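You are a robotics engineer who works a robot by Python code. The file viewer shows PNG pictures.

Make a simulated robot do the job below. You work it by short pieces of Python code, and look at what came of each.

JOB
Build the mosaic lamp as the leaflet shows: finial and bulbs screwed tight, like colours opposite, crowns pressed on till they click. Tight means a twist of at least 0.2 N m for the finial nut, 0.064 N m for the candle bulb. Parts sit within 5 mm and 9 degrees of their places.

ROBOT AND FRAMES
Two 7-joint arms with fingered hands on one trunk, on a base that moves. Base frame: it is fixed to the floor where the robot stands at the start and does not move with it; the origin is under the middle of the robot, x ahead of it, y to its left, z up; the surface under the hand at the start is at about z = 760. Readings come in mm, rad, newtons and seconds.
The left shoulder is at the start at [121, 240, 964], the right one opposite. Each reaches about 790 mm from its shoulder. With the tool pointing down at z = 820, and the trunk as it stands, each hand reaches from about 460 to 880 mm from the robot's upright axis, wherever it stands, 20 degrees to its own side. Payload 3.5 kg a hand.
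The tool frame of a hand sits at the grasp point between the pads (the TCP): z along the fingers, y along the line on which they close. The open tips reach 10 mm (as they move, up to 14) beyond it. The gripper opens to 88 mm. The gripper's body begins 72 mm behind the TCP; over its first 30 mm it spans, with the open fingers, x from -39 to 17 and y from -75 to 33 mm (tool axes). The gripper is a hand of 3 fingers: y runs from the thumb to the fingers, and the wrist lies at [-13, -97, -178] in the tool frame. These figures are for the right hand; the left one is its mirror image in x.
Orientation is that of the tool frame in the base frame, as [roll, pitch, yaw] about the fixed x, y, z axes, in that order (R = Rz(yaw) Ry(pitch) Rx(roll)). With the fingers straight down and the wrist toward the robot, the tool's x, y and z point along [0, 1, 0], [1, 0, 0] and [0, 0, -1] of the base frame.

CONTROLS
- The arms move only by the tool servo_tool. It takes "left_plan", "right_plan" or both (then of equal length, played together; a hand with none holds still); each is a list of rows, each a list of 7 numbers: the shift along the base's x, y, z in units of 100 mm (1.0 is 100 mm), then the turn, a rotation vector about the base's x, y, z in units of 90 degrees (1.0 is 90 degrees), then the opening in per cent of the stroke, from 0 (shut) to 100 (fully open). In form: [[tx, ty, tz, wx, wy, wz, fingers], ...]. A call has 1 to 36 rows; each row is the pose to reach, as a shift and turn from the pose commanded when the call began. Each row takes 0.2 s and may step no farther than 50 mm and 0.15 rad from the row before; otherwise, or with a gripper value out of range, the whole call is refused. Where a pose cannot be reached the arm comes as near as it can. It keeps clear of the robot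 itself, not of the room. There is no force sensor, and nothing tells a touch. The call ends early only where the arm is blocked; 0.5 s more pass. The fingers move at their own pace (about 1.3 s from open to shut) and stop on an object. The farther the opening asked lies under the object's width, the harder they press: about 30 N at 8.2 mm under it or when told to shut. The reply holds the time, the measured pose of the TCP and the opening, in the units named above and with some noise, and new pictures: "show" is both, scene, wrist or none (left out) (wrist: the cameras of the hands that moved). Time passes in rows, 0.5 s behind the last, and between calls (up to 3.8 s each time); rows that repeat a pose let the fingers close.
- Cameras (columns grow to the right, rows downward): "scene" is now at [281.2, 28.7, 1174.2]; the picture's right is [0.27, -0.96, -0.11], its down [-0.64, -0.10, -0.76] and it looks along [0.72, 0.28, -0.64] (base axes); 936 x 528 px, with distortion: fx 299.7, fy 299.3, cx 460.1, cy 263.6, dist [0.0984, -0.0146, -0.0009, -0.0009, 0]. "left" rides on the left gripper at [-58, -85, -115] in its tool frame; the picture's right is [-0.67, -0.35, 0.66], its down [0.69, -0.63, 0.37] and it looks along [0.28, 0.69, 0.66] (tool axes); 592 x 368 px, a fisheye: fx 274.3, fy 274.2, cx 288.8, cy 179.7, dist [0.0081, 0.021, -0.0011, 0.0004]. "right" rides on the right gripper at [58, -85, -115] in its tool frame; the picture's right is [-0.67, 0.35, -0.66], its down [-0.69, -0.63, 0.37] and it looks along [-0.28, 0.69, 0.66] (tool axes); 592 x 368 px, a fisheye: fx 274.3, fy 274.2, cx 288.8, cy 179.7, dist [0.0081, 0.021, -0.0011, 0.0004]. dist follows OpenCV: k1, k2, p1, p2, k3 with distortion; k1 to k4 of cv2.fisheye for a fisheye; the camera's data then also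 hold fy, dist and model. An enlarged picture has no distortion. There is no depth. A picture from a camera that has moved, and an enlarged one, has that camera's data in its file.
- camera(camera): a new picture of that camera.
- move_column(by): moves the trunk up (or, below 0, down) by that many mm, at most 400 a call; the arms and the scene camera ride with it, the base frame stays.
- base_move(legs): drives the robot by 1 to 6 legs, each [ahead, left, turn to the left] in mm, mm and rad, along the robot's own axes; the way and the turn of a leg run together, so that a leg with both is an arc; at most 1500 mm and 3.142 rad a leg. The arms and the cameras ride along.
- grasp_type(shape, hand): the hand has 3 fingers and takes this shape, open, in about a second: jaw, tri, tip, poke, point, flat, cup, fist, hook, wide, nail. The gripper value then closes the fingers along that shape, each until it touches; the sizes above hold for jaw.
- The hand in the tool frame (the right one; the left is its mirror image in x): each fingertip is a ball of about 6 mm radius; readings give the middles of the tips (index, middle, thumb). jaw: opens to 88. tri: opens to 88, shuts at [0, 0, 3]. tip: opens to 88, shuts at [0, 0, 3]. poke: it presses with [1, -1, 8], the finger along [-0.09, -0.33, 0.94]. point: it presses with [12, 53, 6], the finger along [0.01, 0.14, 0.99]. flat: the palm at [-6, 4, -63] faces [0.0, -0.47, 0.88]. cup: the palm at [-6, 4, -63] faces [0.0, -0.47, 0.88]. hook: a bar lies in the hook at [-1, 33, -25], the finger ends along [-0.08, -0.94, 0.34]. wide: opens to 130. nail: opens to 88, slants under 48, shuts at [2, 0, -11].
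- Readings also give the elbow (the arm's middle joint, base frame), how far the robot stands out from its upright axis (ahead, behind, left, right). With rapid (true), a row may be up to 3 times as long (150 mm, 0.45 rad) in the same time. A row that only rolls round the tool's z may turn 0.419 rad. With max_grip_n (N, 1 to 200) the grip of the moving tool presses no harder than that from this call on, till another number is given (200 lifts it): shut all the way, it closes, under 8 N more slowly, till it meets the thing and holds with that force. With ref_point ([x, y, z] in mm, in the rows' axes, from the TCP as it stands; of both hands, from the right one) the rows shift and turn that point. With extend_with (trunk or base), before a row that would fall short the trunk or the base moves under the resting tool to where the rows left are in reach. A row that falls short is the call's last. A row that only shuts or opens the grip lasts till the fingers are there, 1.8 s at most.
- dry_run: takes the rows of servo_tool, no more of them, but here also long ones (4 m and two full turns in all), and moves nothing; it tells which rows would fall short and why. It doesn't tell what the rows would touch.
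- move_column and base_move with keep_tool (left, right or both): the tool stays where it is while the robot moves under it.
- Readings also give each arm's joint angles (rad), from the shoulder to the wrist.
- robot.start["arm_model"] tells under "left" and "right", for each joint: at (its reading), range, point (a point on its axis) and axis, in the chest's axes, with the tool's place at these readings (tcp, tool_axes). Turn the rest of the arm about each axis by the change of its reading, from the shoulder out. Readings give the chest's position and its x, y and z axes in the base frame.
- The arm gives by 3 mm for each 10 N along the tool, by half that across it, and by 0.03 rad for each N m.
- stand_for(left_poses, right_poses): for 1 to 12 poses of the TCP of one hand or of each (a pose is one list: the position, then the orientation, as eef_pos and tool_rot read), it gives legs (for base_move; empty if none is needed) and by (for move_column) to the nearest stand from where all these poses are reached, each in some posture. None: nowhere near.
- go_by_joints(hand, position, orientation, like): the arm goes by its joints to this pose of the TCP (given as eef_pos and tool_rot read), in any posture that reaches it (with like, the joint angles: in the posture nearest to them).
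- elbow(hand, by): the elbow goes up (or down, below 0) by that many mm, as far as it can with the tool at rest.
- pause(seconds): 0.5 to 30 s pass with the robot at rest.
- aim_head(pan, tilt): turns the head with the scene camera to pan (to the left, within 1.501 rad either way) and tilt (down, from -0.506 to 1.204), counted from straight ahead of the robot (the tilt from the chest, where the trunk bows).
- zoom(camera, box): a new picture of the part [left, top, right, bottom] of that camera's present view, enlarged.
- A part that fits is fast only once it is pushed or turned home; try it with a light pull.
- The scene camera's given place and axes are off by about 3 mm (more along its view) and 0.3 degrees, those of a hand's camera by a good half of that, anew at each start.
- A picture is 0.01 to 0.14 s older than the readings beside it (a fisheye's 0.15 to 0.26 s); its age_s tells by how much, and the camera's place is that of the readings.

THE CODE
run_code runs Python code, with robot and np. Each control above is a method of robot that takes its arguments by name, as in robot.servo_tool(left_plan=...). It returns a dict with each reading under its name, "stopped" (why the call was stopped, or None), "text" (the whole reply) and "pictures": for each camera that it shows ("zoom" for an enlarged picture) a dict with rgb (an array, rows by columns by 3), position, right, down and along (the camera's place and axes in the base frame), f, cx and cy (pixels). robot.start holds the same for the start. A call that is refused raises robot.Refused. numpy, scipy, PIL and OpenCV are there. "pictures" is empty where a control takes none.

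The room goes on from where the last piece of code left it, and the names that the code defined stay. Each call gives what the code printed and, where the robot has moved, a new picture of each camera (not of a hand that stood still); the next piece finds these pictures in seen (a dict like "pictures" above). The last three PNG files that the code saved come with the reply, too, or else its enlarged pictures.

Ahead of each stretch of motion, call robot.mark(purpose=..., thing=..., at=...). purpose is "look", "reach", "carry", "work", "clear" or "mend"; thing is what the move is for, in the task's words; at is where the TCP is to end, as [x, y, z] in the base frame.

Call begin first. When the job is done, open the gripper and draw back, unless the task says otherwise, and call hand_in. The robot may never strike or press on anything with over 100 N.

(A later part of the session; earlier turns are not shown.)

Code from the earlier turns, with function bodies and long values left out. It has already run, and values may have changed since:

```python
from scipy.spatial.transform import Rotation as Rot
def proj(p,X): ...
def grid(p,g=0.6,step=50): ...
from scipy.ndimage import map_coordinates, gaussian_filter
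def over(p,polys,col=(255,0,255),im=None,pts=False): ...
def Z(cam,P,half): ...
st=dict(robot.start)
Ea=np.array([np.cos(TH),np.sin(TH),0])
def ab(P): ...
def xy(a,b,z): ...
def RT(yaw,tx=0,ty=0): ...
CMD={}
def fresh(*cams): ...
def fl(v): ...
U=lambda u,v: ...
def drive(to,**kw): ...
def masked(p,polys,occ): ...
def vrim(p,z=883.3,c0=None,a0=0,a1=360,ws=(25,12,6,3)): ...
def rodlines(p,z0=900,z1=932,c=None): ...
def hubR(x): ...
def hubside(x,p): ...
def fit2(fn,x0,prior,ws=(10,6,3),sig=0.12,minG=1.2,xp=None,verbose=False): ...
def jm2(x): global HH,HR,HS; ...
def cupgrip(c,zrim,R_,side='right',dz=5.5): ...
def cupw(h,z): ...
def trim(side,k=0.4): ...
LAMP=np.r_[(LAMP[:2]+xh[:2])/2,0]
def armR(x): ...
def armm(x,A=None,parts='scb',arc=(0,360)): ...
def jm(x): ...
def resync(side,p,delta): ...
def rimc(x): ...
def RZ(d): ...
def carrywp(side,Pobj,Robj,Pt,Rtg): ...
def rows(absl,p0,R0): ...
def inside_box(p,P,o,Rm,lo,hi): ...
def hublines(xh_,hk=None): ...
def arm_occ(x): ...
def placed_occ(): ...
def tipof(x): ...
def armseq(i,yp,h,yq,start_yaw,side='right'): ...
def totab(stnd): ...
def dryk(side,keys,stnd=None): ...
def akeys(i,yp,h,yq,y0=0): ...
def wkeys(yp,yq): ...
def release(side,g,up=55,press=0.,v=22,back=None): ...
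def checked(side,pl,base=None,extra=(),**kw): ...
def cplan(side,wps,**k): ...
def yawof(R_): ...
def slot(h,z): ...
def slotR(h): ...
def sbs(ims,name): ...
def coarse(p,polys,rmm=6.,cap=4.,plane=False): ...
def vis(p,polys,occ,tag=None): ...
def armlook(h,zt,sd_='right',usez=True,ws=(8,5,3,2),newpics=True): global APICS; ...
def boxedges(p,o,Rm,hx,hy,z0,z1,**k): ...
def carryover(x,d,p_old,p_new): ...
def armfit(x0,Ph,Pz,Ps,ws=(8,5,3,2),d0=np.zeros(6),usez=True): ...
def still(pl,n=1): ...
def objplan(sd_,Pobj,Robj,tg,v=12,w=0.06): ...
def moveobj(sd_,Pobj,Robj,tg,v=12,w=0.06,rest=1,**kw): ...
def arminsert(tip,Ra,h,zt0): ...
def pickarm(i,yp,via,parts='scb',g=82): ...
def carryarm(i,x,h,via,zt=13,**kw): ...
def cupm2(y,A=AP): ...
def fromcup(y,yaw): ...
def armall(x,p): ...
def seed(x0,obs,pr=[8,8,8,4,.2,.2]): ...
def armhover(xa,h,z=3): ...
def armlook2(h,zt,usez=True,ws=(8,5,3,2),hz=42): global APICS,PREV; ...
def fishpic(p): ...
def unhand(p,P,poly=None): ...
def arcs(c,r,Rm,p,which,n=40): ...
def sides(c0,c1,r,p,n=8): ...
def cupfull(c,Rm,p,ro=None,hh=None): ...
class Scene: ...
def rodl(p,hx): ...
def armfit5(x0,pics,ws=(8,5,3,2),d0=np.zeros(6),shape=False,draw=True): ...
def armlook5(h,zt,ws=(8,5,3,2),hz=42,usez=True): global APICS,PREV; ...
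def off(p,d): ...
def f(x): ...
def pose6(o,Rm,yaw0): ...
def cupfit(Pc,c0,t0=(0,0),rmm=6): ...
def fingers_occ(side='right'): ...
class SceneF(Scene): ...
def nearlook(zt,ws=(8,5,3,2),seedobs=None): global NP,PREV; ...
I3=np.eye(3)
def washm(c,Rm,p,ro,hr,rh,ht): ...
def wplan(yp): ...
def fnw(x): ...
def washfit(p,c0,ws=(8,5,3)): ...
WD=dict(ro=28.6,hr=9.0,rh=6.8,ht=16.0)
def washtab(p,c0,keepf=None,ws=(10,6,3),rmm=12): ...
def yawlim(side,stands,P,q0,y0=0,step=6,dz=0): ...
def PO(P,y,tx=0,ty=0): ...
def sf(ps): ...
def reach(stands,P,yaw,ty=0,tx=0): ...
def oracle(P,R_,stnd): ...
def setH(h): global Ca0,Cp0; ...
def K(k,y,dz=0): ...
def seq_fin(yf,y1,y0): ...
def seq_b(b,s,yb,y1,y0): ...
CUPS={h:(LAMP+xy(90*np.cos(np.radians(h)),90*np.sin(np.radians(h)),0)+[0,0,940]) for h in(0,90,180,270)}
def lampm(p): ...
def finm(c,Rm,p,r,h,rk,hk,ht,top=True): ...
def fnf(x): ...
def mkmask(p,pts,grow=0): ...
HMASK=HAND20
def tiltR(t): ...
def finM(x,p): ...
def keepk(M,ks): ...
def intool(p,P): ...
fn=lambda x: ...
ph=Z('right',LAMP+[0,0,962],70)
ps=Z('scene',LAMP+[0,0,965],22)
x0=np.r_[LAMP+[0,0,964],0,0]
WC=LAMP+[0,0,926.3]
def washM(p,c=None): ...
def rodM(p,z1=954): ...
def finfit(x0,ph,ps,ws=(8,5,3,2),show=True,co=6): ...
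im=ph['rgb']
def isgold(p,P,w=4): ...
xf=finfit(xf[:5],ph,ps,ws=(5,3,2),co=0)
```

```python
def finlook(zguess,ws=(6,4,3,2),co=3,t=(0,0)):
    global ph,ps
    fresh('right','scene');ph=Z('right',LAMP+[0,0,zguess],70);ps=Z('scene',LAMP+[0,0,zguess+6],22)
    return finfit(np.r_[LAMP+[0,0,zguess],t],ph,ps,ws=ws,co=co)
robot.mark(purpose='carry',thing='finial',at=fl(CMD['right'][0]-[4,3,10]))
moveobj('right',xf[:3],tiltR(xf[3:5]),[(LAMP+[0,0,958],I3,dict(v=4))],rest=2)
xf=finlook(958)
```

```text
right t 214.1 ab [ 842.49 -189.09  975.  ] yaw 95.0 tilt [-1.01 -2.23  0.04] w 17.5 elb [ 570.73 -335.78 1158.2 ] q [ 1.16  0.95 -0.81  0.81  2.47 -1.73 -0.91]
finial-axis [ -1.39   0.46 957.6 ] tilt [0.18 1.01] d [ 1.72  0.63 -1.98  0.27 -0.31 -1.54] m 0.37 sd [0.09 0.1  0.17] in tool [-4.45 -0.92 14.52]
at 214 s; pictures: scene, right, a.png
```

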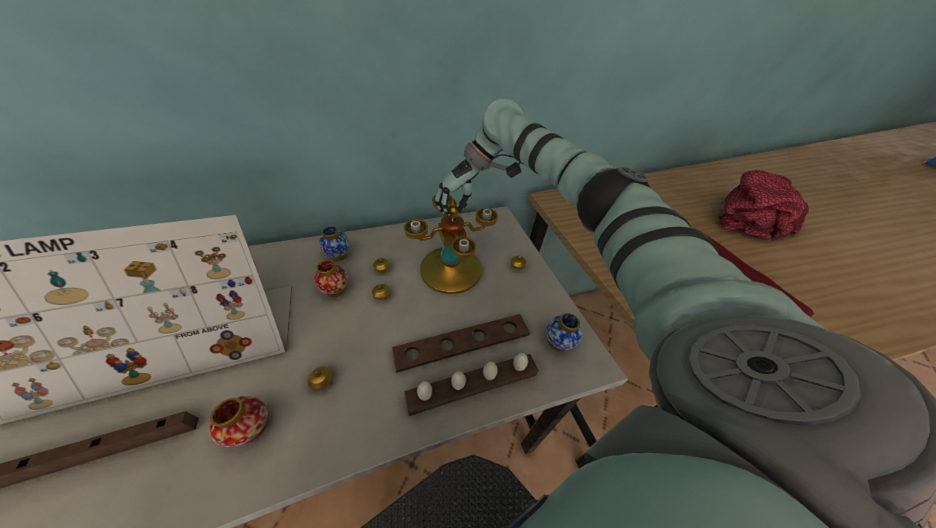

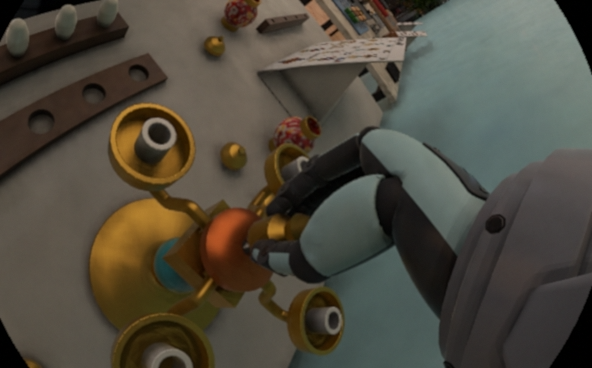

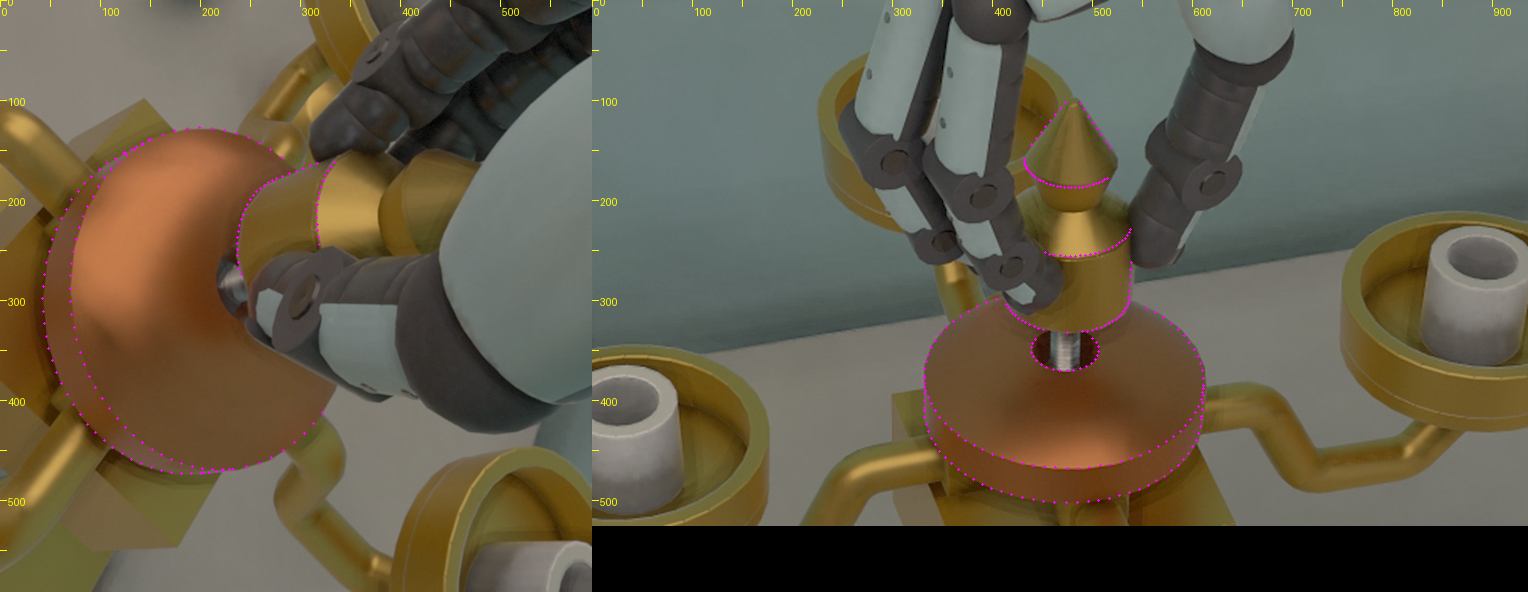

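```python
moveobj('right',xf[:3],tiltR(xf[3:5]),[(LAMP+[0,0,957]-0.2*Ea,I3,dict(v=2)),(LAMP+[0,0,952]-0.2*Ea,I3,dict(v=2.5))],rest=2)
xf=finlook(952.5)
```

```text
right t 215.6 ab [ 842.77 -189.66  969.  ] yaw 94.8 tilt [-0.55 -3.09  0.03] w 17.5 elb [ 569.4  -338.35 1151.3 ] q [ 1.14  0.96 -0.81  0.82  2.45 -1.7  -0.93]
finial-axis [ -0.12  -0.34 951.91] tilt [ 0.35 -0.45] d [ 0.59  0.08 -2.61 -0.06 -0.28 -1.38] m 0.35 sd [0.09 0.12 0.17] in tool [-4.21 -0.36 14.62]
at 216 s; pictures: scene, right, a.png
```

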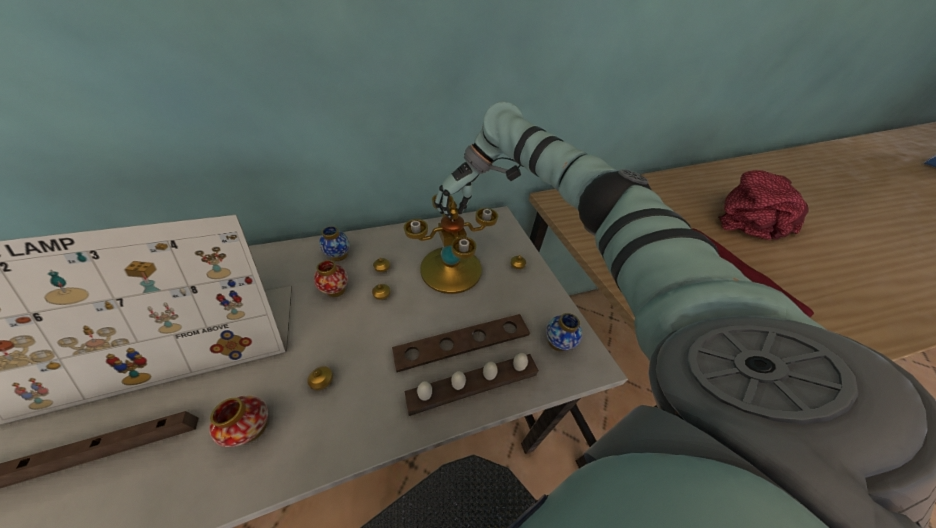

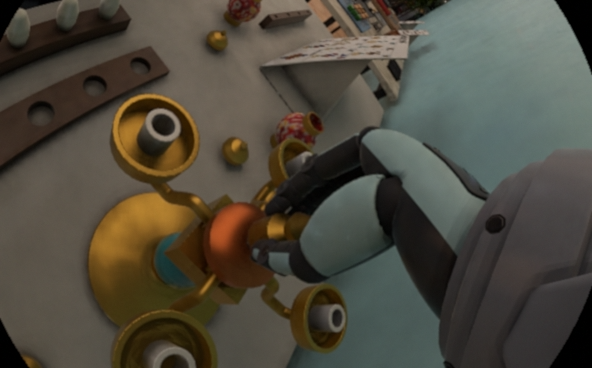

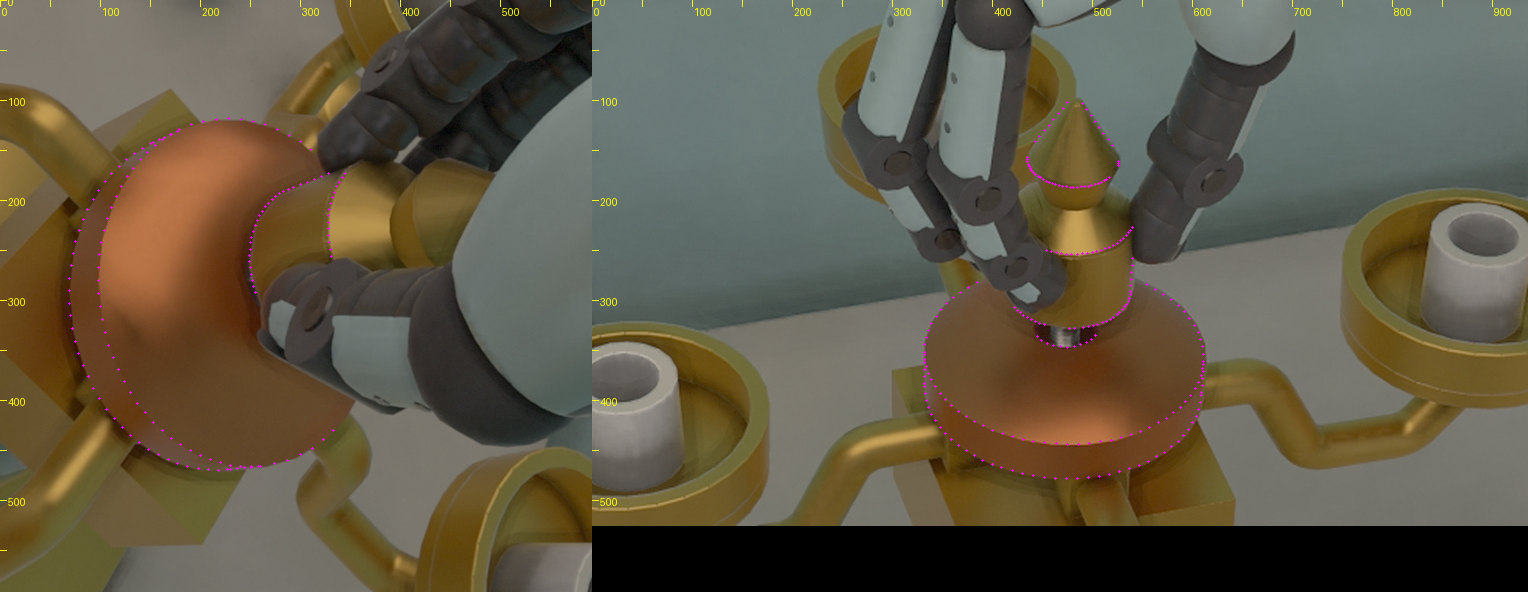

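```python
moveobj('right',xf[:3],I3,[(LAMP+[0,0,947],I3,dict(v=2.5))],rest=2)
xf=finlook(948)
```

```text
right t 216.9 ab [ 842.78 -188.74  963.9 ] yaw 94.8 tilt [-0.55 -3.09  0.03] w 17.5 elb [ 563.87 -336.53 1153.1 ] q [ 1.14  0.95 -0.81  0.81  2.44 -1.69 -0.94]
finial-axis [ -0.26  -0.11 946.47] tilt [-1.08  0.39] d [ 1.09  1.38 -2.51  0.38 -0.1  -1.59] m 0.39 sd [0.09 0.1  0.17] in tool [-3.85 -0.47 14.83]
at 217 s; pictures: scene, right, a.png
```

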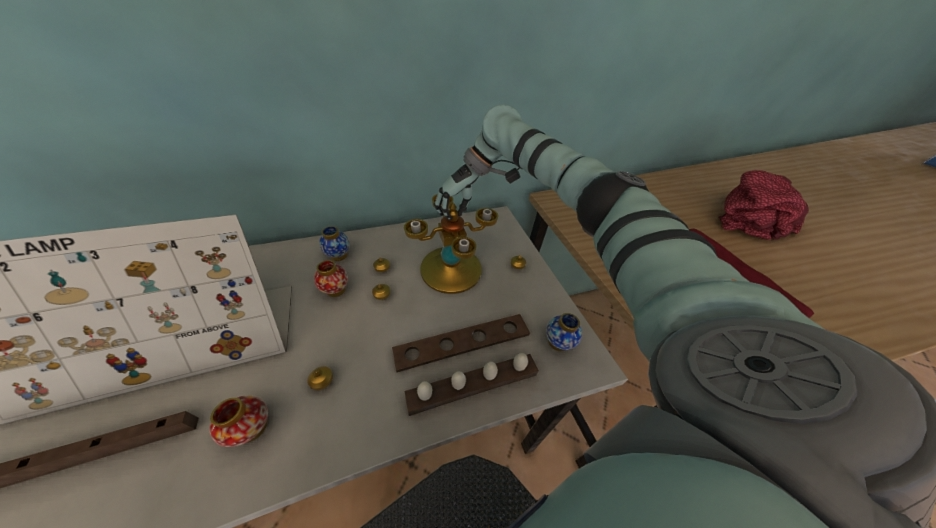

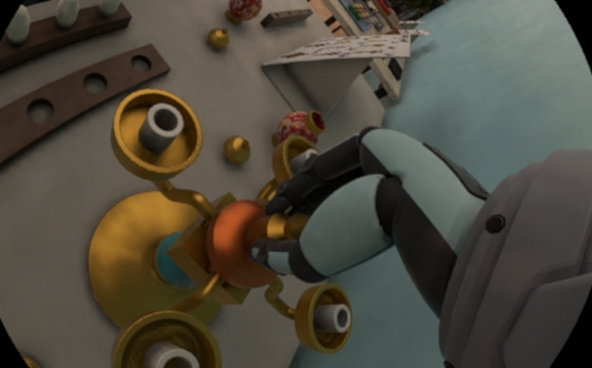

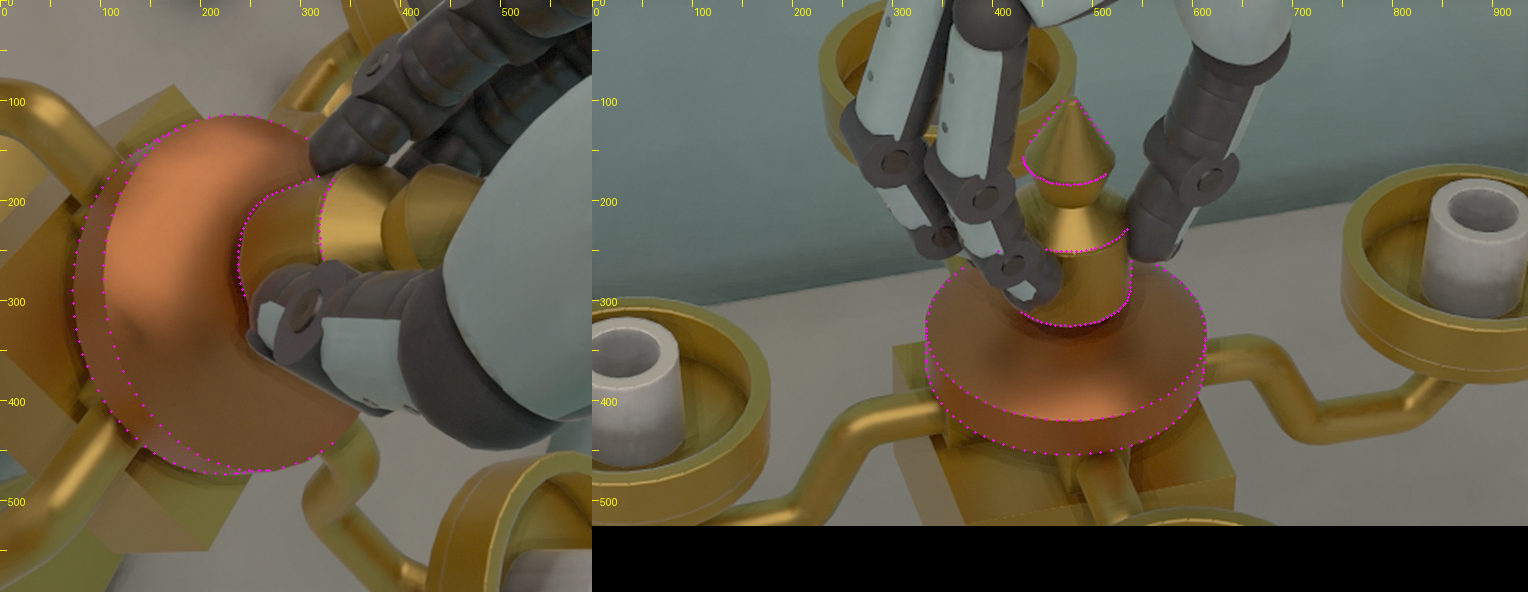

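```python
moveobj('right',xf[:3],I3,[(np.r_[xf[:2],943.0],I3,dict(v=2))],rest=2)
xf=finlook(945,co=0)
print(st['right joints allow a turn about the tool\'s z of'])
```

```text
right t 218.3 ab [ 843.03 -189.42  963.  ] yaw 94.8 tilt [-0.55 -3.21  0.03] w 17.5 elb [ 567.02 -339.32 1149.7 ] q [ 1.13  0.95 -0.81  0.81  2.44 -1.69 -0.94]
finial-axis [ -0.3   -0.35 946.58] tilt [-0.38 -0.58] d [ 1.51  0.6  -2.47 -0.23 -0.31 -1.02] m 0.39 sd [0.1 0.1 0.2] in tool [-4.1  -0.98 13.91]
[2.967, -0.175]
at 218 s; pictures: scene, a.png
```

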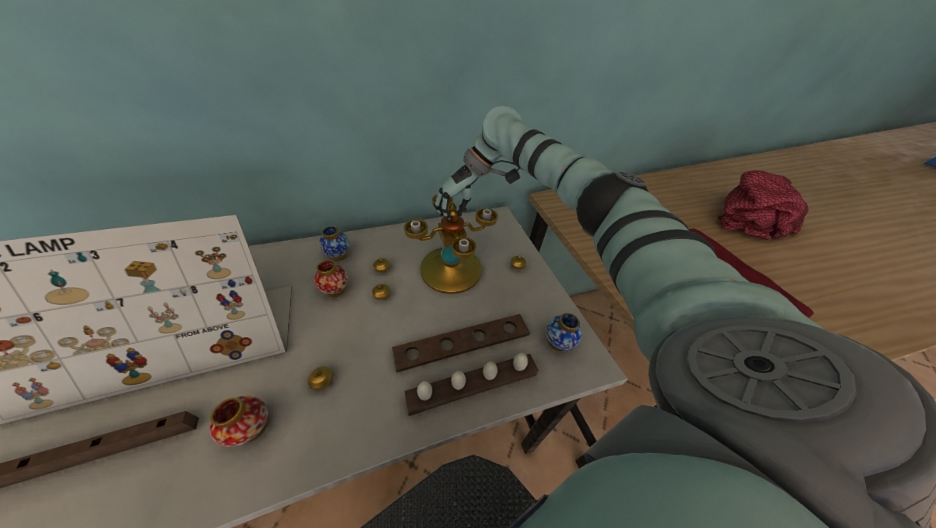

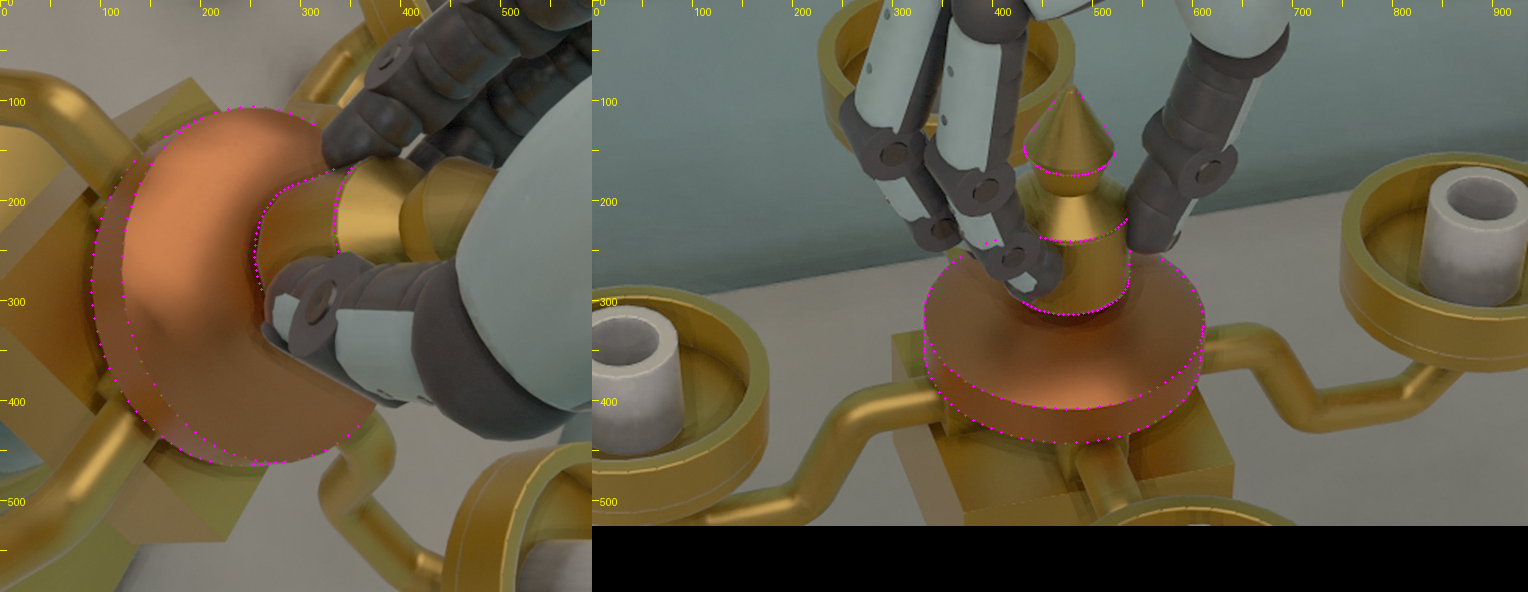

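```python
def turnrows(C,P0,R0,deg,dz=0.,step=0.145,g=0):
    n=int(np.ceil(abs(np.radians(deg))/step))+1;s=np.r_[0.5,np.ones(n-2),0.5];s=np.cumsum(s)/s.sum()
    return [(C+RZ(deg*k)@(P0-C)+[0,0,dz*k],RZ(deg*k)@R0,g) for k in s]
P0,R0=CMD['right'];C=P0+R0@[-4.1,-0.7,14];print(ab(C-LAMP))
robot.mark(purpose='work',thing='finial',at=fl(P0))
pl=turnrows(C,P0,R0,-165,dz=0.3)
checked('right',still(pl,1))
def scenefin(z0,co=0):
    fresh('scene');p=Z('scene',LAMP+[0,0,955],22);return p
ps=scenefin(946);over(ps,finM(np.r_[LAMP+[0,0,946.5]-xf[8:11],0,0],ps)+[l_-xf[8:11] for l_ in washM(ps)],pts=True).save('a.png')
```

```text
[ -1.24  -3.17 945.72]
right t 223.0 ab [ 851.57 -187.22  963.6 ] yaw -70.1 tilt [-0.61 -3.21  0.03] w 18.0 elb [ 593.93 -279.71 1178.8 ] q [ 1.37  0.82 -1.26  1.1   1.74 -2.22  2.77]
at 223 s; pictures: scene, right, a.png
```

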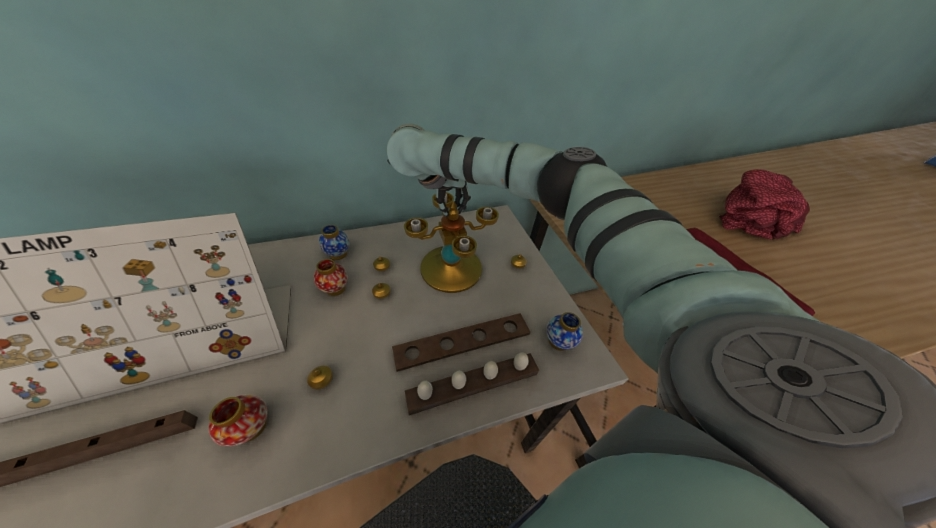

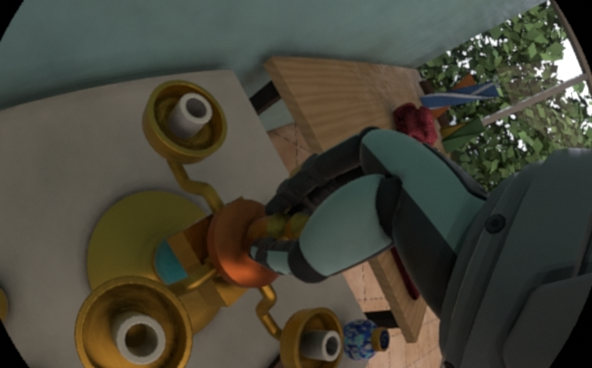

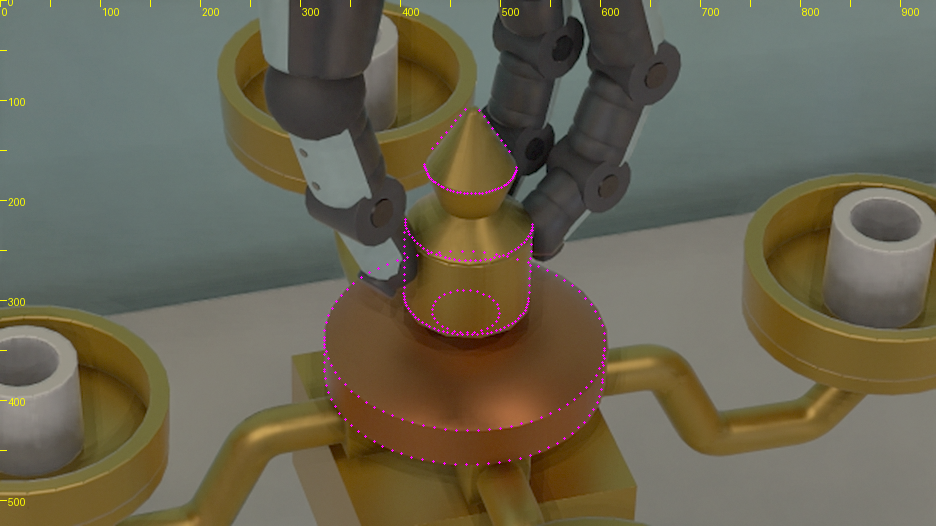

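```python
def finz(z0,p=None,show=True):
    if p is None: fresh('scene');p=Z('scene',LAMP+[0,0,955],18)
    d=coarse(p,washM(p)[:2]+washM(p)[3:5],4);x=np.r_[z0,d,0,0]
    mdl=lambda x:[l_+x[1:4] for l_ in finM(np.r_[LAMP[:2]+x[4:6],x[0],0,0],p)+washM(p)[:2]+washM(p)[3:5]]
    for w in(6,4,2):
        kk=[isgold(p,l_,w+1) for l_ in mdl(x)];fn=lambda x:[(p,l_) for l_ in keepk(mdl(x),kk)]
        x,m,sd=fit2(fn,x,[5,1.5,1.5,1.5,.1,.1],ws=(w,),minG=0.4,xp=np.r_[z0,np.zeros(5)])
    if show: over(p,[l_ for _,l_ in fn(x)],pts=True).save('a.png')
    print('finial bottom %.2f (gap %.2f)'%(x[0],x[0]-942.3),'d',x[1:4],'m %.2f'%m,'sd %.2f'%sd[0]);return x[0]
def lampfit(show=True,hs=(0,90,180,270),rin=None):
    "lamp offset and heading in the scene picture"
    fresh('scene');p=Z('scene',LAMP+[0,0,935],50)
    def mdl(x): return [LAMP+(l_-LAMP)@RZ(x[3]).T+x[:3] for h in hs for l_ in cupfull(CUPS[h],I3,p)[2:7]]
    x=np.r_[coarse(p,mdl(np.zeros(4)),5),0]
    for w in(6,4,2):
        kk=[isgold(p,l_,w+1) for l_ in mdl(x)];fn=lambda x:[(p,l_) for l_ in keepk(mdl(x),kk)]
        x,m,sd=fit2(fn,x,[3,3,1,5],ws=(w,),minG=0.4,xp=np.zeros(4))
    if show: over(p,[l_ for _,l_ in fn(x)],pts=True).save('b.png')
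    print('lamp shift',ab(x[:3]),'turn %.2f'%x[3],'m %.2f'%m);return x
finz(946.3);xl=lampfit(hs=(90,180,270))
```

```text
finial bottom 946.02 (gap 3.72) d [-0.55  0.36  1.48] m 0.46 sd 0.17
lamp shift [-1.7   1.34  1.96] turn -0.07 m 0.43
at 223 s; pictures: a.png, b.png
```

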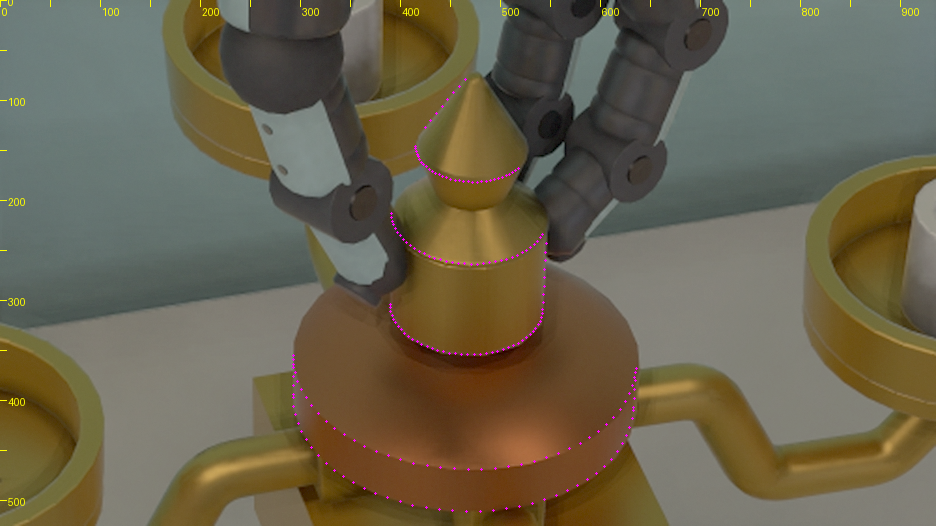

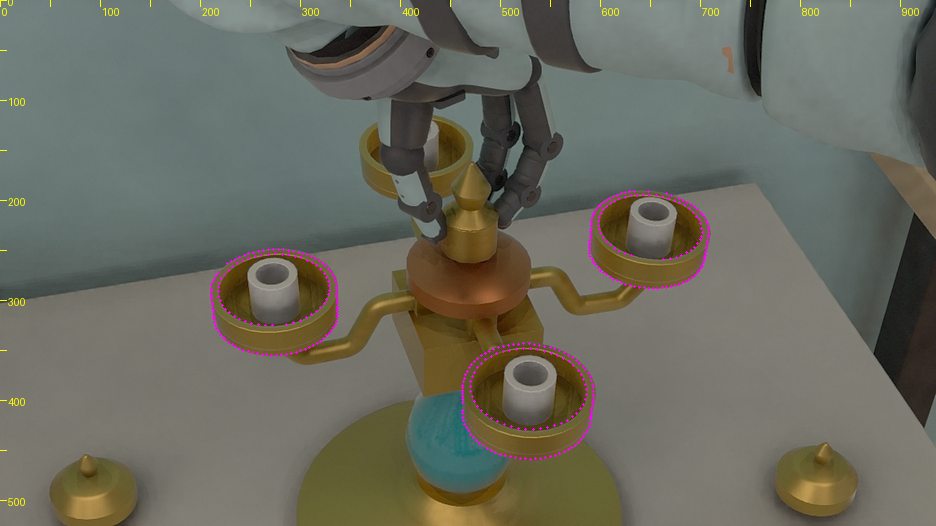

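```python
def yawrows(C,off,y0,y1,z0,z1,g,step=0.36,R0=None,P0=None):
    "C: axis (xy), off: axis in the tool frame; blends out a start pose"
    n=int(np.ceil(abs(np.radians(y1-y0))/step))+1;s=np.r_[0.5,np.ones(n-2),0.5];s=np.cumsum(s)/s.sum();out=[]
    at=lambda y,z:(np.r_[C[:2],z]-RT(y)@[off[0],off[1],0],RT(y))
    p_,r_=at(y0,z0);dP=np.zeros(3) if P0 is None else P0-p_;dR=np.zeros(3) if R0 is None else Rot.from_matrix(r_.T@R0).as_rotvec()
    for k in s:
        p,R_=at(y0+(y1-y0)*k,z0+(z1-z0)*k);out.append((p+dP*(1-k),R_@Rot.from_rotvec(dR*(1-k)).as_matrix(),g))
    return out
OFF=np.array([-2.5,-0.3]);CC=C.copy();zc=960.5
P0,R0=CMD['right'];print(ab(P0))
pl=[(P0,R0,48)]+yawrows(CC,OFF,-70,95,P0[2],zc,48,step=0.3,R0=R0,P0=P0)
robot.mark(purpose='work',thing='finial',at=fl(pl[-1][0]))
try: checked('right',still(pl,1))
except robot.Refused as e: print('refused',e);checked('right',still(pl,1),rapid=True)
fresh('right');ph=Z('right',LAMP+[0,0,950],70);grid(ph).save('a.png')
```

```text
[ 853.12 -190.54  959.77]
right t 227.1 ab [ 844.31 -188.79  963.2 ] yaw 95.2 tilt [-0.09  0.   -0.  ] w 41.5 elb [ 578.3  -315.89 1155.2 ] q [ 1.19  0.89 -0.81  0.69  2.46 -1.8  -0.92]
at 227 s; pictures: scene, right, a.png
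```

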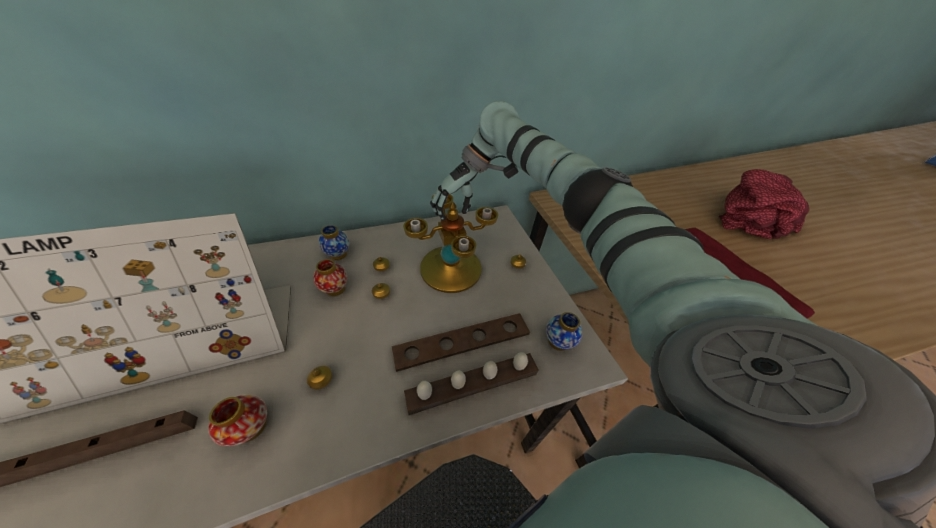

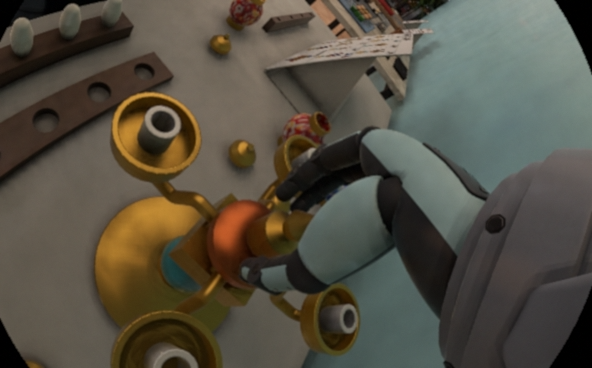

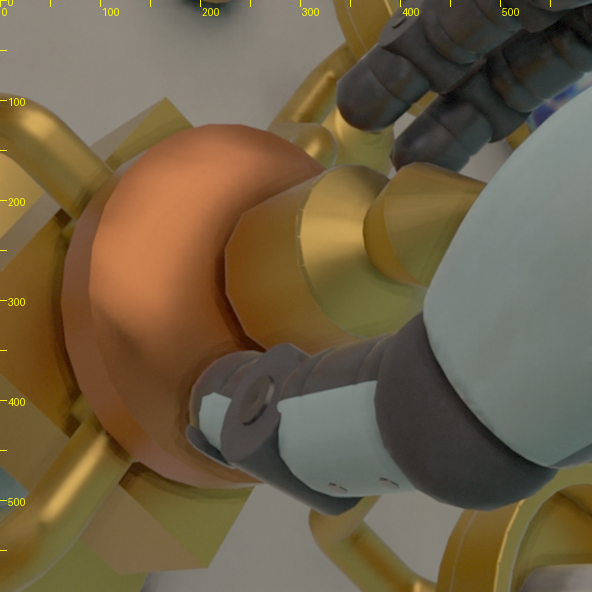

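```python
HAND48=mkmask(ph,[(330,100),(340,70),(385,25),(385,-40),(700,-40),(700,620),(480,515),(370,500),(340,522),(222,472),(182,438),(186,385),(205,352),(250,345),(290,336),(320,349),(385,330),(418,308),(428,255),(480,185),(415,168),(388,175),(385,135),(345,133)])
def handaxis(z0,mask):
    global HMASK
    HMASK=mask;fresh('right');p=Z('right',LAMP+[0,0,950],70)
    mdl=lambda x:[l_+x[:3] for l_ in [finM(np.r_[LAMP[:2],x[3],0,0],p)[i] for i in(0,1,3,4)]+[washM(p)[i] for i in(0,1,3,4)]]
    x=np.r_[0,0,0,z0];x[:3]=coarse(p,[l_[unhand(p,l_)] for l_ in mdl(x)],5)
    for w in(8,5,3):
        kk=[unhand(p,l_) for l_ in mdl(x)];fn=lambda x:[(p,l_) for l_ in keepk(mdl(x),kk)]
        x,m,sd=fit2(fn,x,[2,2,2,.3],ws=(w,),minG=0.4,xp=np.r_[0,0,2,z0])
    it=intool(p,LAMP+[0,0,x[3]]+x[:3]);print('axis in tool',it,'d',x,'m %.2f'%m,sd);over(p,[l_ for _,l_ in fn(x)],pts=True).save('a.png');return it
it=handaxis(946,HAND48);zf=finz(946,show=False)
print(ab(CMD['right'][0]+CMD['right'][1]@it-LAMP),ab(CC-LAMP))
```

```text
axis in tool [-3.72 -0.98 12.81] d [ -1.11  -1.58   2.4  946.02] m 0.44 [0.06 0.25 0.49 0.21]
finial bottom 946.05 (gap 3.75) d [-0.41  0.35  1.29] m 0.47 sd 0.17
[  0.03  -3.75 947.69] [ -1.24  -3.17 945.72]
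at 227 s; pictures: a.png
```

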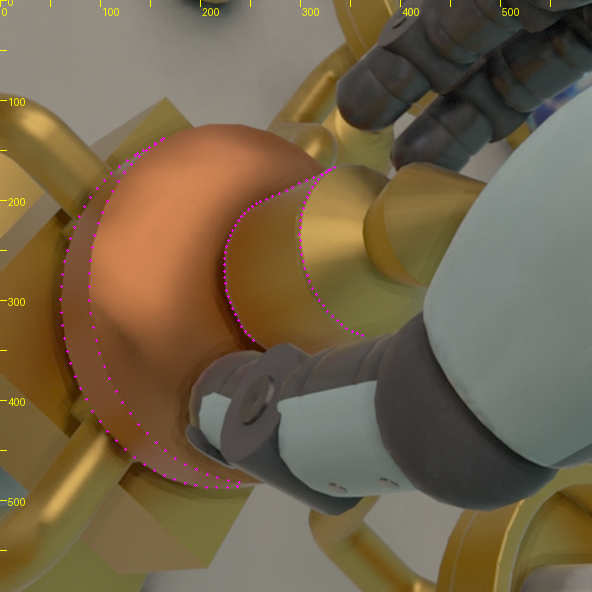

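```python
def stroke(CC,OFF,y1,y0,z,pitch,gopen,step=0.3,back=True,**kw):
    "grip at y1, turn to y0, open, and swing back"
    P0,R0=CMD['right'];z2=z-pitch*(y1-y0)/360
    pl=[(P0,R0,0)]+yawrows(CC,OFF,y1,y0,z,z2,0,step=step,P0=P0,R0=R0);pl+=[pl[-1],(*pl[-1][:2],gopen)]
    if back: pl+=yawrows(CC,OFF,y0,y1,z2,z2,gopen,step=0.36)
    checked('right',pl,**kw);return z2
zc=stroke(CC,OFF,95,-72,zc,1.0,48,back=False)
it=handaxis(945.6,HAND48);zf=finz(945.6,show=False)
print(ab(CMD['right'][0]+CMD['right'][1]@it-LAMP),ab(CC-LAMP))
```

```text
right t 231.9 ab [ 849.29 -187.71  961.4 ] yaw -71.9 tilt [-0.02 -0.34  0.  ] w 41.0 elb [ 592.69 -285.38 1191.  ] q [ 1.39  0.85 -1.33  1.15  1.76 -2.14  2.81]
axis in tool [-2.3  -0.07 13.91] d [  0.44  -0.02   2.41 945.38] m 0.48 [0.05 0.29 0.57 0.22]
finial bottom 945.56 (gap 3.26) d [-0.21  0.31  1.15] m 0.46 sd 0.17
[ -0.98  -3.32 946.13] [ -1.24  -3.17 945.72]
at 232 s; pictures: scene, right, a.png
```

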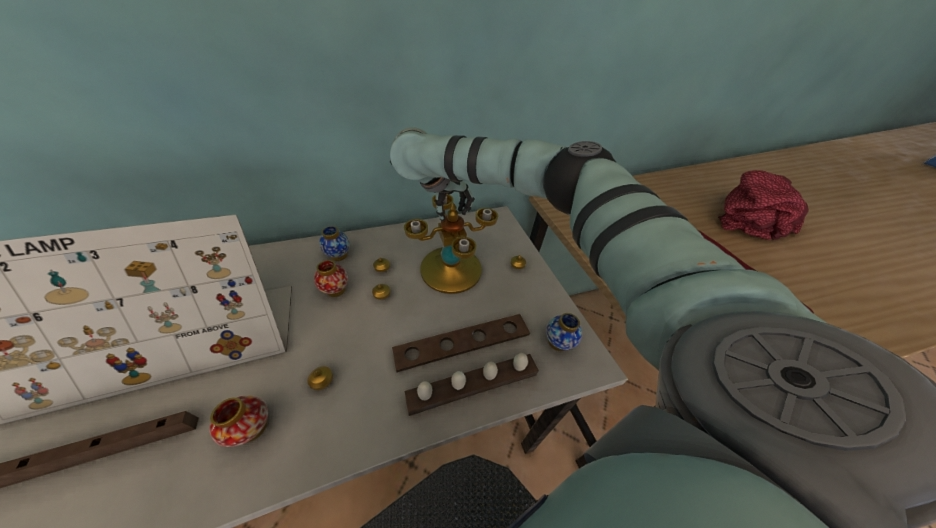

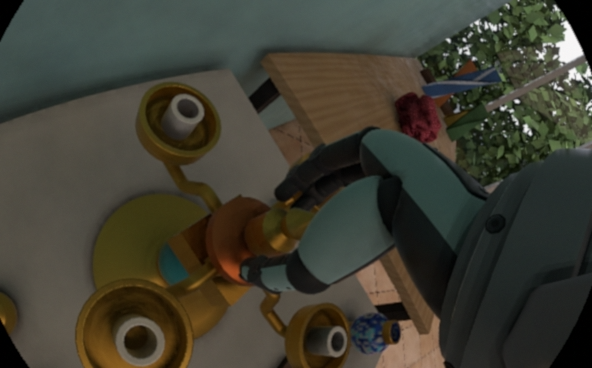

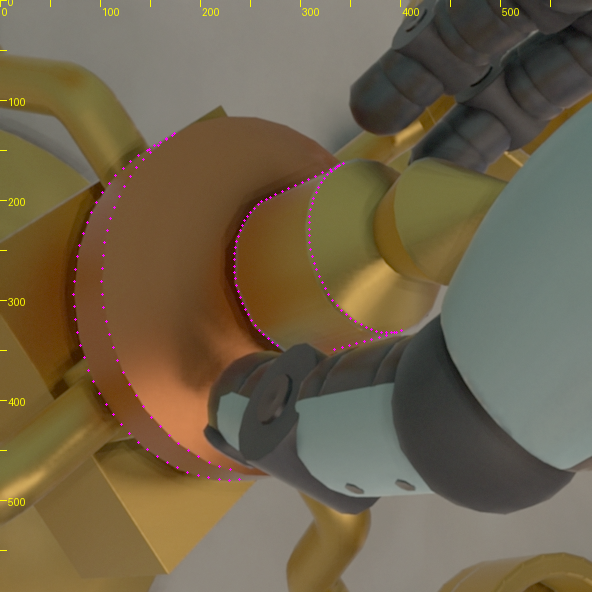

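```python
CC=LAMP+xy(-0.5,-3.5,0)
def cycle(CC,OFF,y1,y0,z,pitch,gopen,step=0.33,openend=True,**kw):
    "swing back open to y1, grip, turn to y0, open"
    P0,R0=CMD['right'];z2=z-pitch*(y1-y0)/360;yc=yawof(R0)
    pl=yawrows(CC,OFF,yc,y1,P0[2],z,gopen,step=0.38,P0=P0,R0=R0) if abs(yc-y1)>3 else [(P0,R0,gopen)]
    pl+=[(*pl[-1][:2],0)]+yawrows(CC,OFF,y1,y0,z,z2,0,step=step,P0=pl[-1][0],R0=pl[-1][1])
    if openend: pl+=[pl[-1],(*pl[-1][:2],gopen)]
    checked('right',pl,**kw);return z2
print(yawof(CMD['right'][1]))
for k in range(5):
    zc=cycle(CC,OFF,95,-72,zc,1.0,46);zf=finz(zf-0.46,show=(k==4))
    if st['stopped']: break
xl=lampfit(hs=(90,180,270))
```

```text
-72.0
right t 238.6 ab [ 850.19 -187.82  960.4 ] yaw -72.1 tilt [-0.03 -0.06  0.  ] w 39.6 elb [ 592.5  -289.24 1191.8 ] q [ 1.41  0.86 -1.36  1.16  1.77 -2.12  2.82]
finial bottom 945.14 (gap 2.84) d [-0.64  0.4   1.49] m 0.42 sd 0.17
right t 246.0 ab [ 851.94 -188.23  960.4 ] yaw -72.2 tilt [ 0.32 -0.29 -0.  ] w 39.6 elb [ 592.61 -286.59 1196.2 ] q [ 1.43  0.86 -1.41  1.14  1.78 -2.08  2.8 ]
finial bottom 944.65 (gap 2.35) d [-0.63  0.27  1.56] m 0.45 sd 0.17
right t 253.2 ab [ 852.54 -187.86  959.9 ] yaw -71.9 tilt [-0.21  0.    0.  ] w 40.3 elb [ 594.16 -284.39 1194.3 ] q [ 1.42  0.86 -1.4   1.15  1.77 -2.09  2.81]
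finial bottom 944.22 (gap 1.92) d [-0.63  0.34  1.57] m 0.51 sd 0.17
right t 260.2 ab [ 852.01 -187.94  959.6 ] yaw -72.1 tilt [-0.03 -0.06  0.  ] w 39.7 elb [ 594.38 -287.83 1200.9 ] q [ 1.44  0.86 -1.44  1.14  1.79 -2.06  2.8 ]
finial bottom 943.80 (gap 1.50) d [-0.57  0.39  1.46] m 0.42 sd 0.17
right t 267.1 ab [ 851.4 -187.9  960. ] yaw -71.8 tilt [-0.15 -0.17  0.  ] w 39.9 elb [ 594.07 -283.03 1200.2 ] q [ 1.45  0.86 -1.46  1.15  1.79 -2.05  2.79]
finial bottom 943.40 (gap 1.10) d [-0.38  0.35  1.36] m 0.46 sd 0.17
lamp shift [-2.22  1.54  2.45] turn -0.05 m 0.42
at 267 s; pictures: scene, a.png, b.png
```

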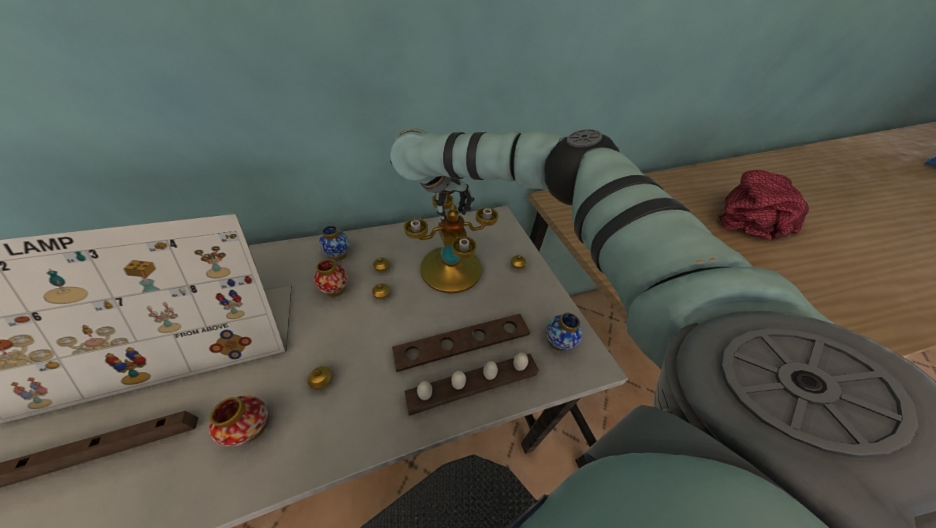

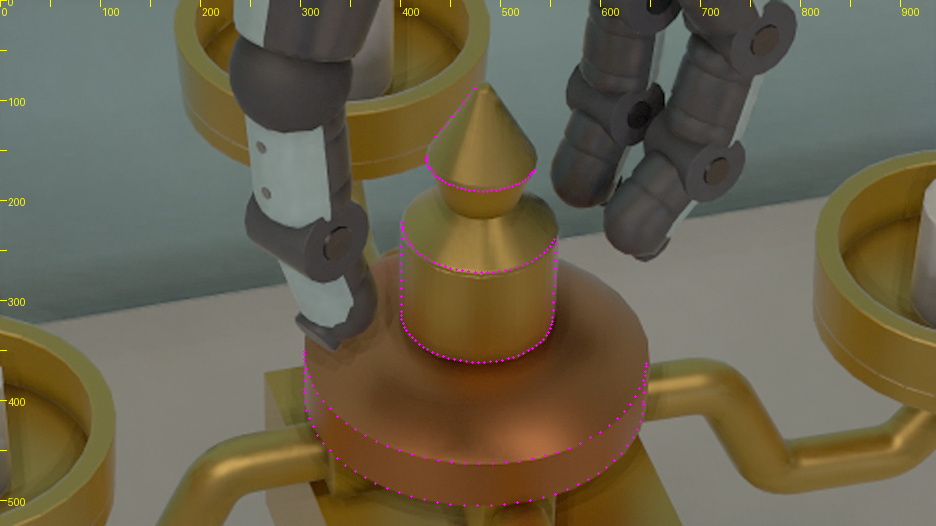

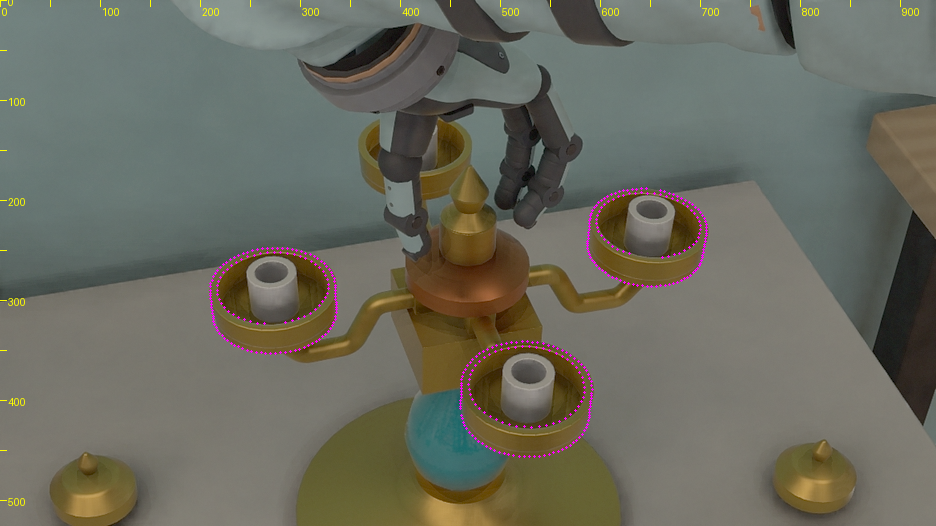

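```python
def more(CC,OFF,y0,z,pitch,step=0.25,**kw):
    P0,R0=CMD['right'];yc=yawof(R0);z2=z-pitch*(yc-y0)/360
    checked('right',yawrows(CC,OFF,yc,y0,z,z2,0,step=step,P0=P0,R0=R0),**kw);return z2
zc=cycle(CC,OFF,95,10,zc,1.0,46,openend=False);zf=finz(zf-0.23,show=False);xl=lampfit(hs=(90,270),show=False)
if abs(xl[3])<1:
    zc=more(CC,OFF,-72,zc,1.0);zf=finz(zf-0.23);xl=lampfit(hs=(90,180,270))
```

```text
right t 272.2 ab [ 847.84 -184.29  959.3 ] yaw 9.9 tilt [ 0.02  0.   -0.  ] w 17.0 elb [ 541.19 -398.68 1200.7 ] q [ 1.22  1.24 -1.26  1.55  1.35 -1.01  1.14]
finial bottom 943.15 (gap 0.85) d [0.4  0.42 0.83] m 0.44 sd 0.17
lamp shift [-1.39  1.26  1.82] turn 0.02 m 0.38
right t 274.0 ab [ 852.07 -186.82  958.7 ] yaw -72.3 tilt [-0.02  0.11 -0.  ] w 17.3 elb [ 596.38 -281.93 1197.6 ] q [ 1.44  0.86 -1.43  1.15  1.78 -2.06  2.81]
finial bottom 942.84 (gap 0.54) d [-0.43  0.2   1.58] m 0.35 sd 0.17
lamp shift [-1.9   1.39  2.13] turn -0.04 m 0.42
at 274 s; pictures: scene, right, a.png, b.png
```

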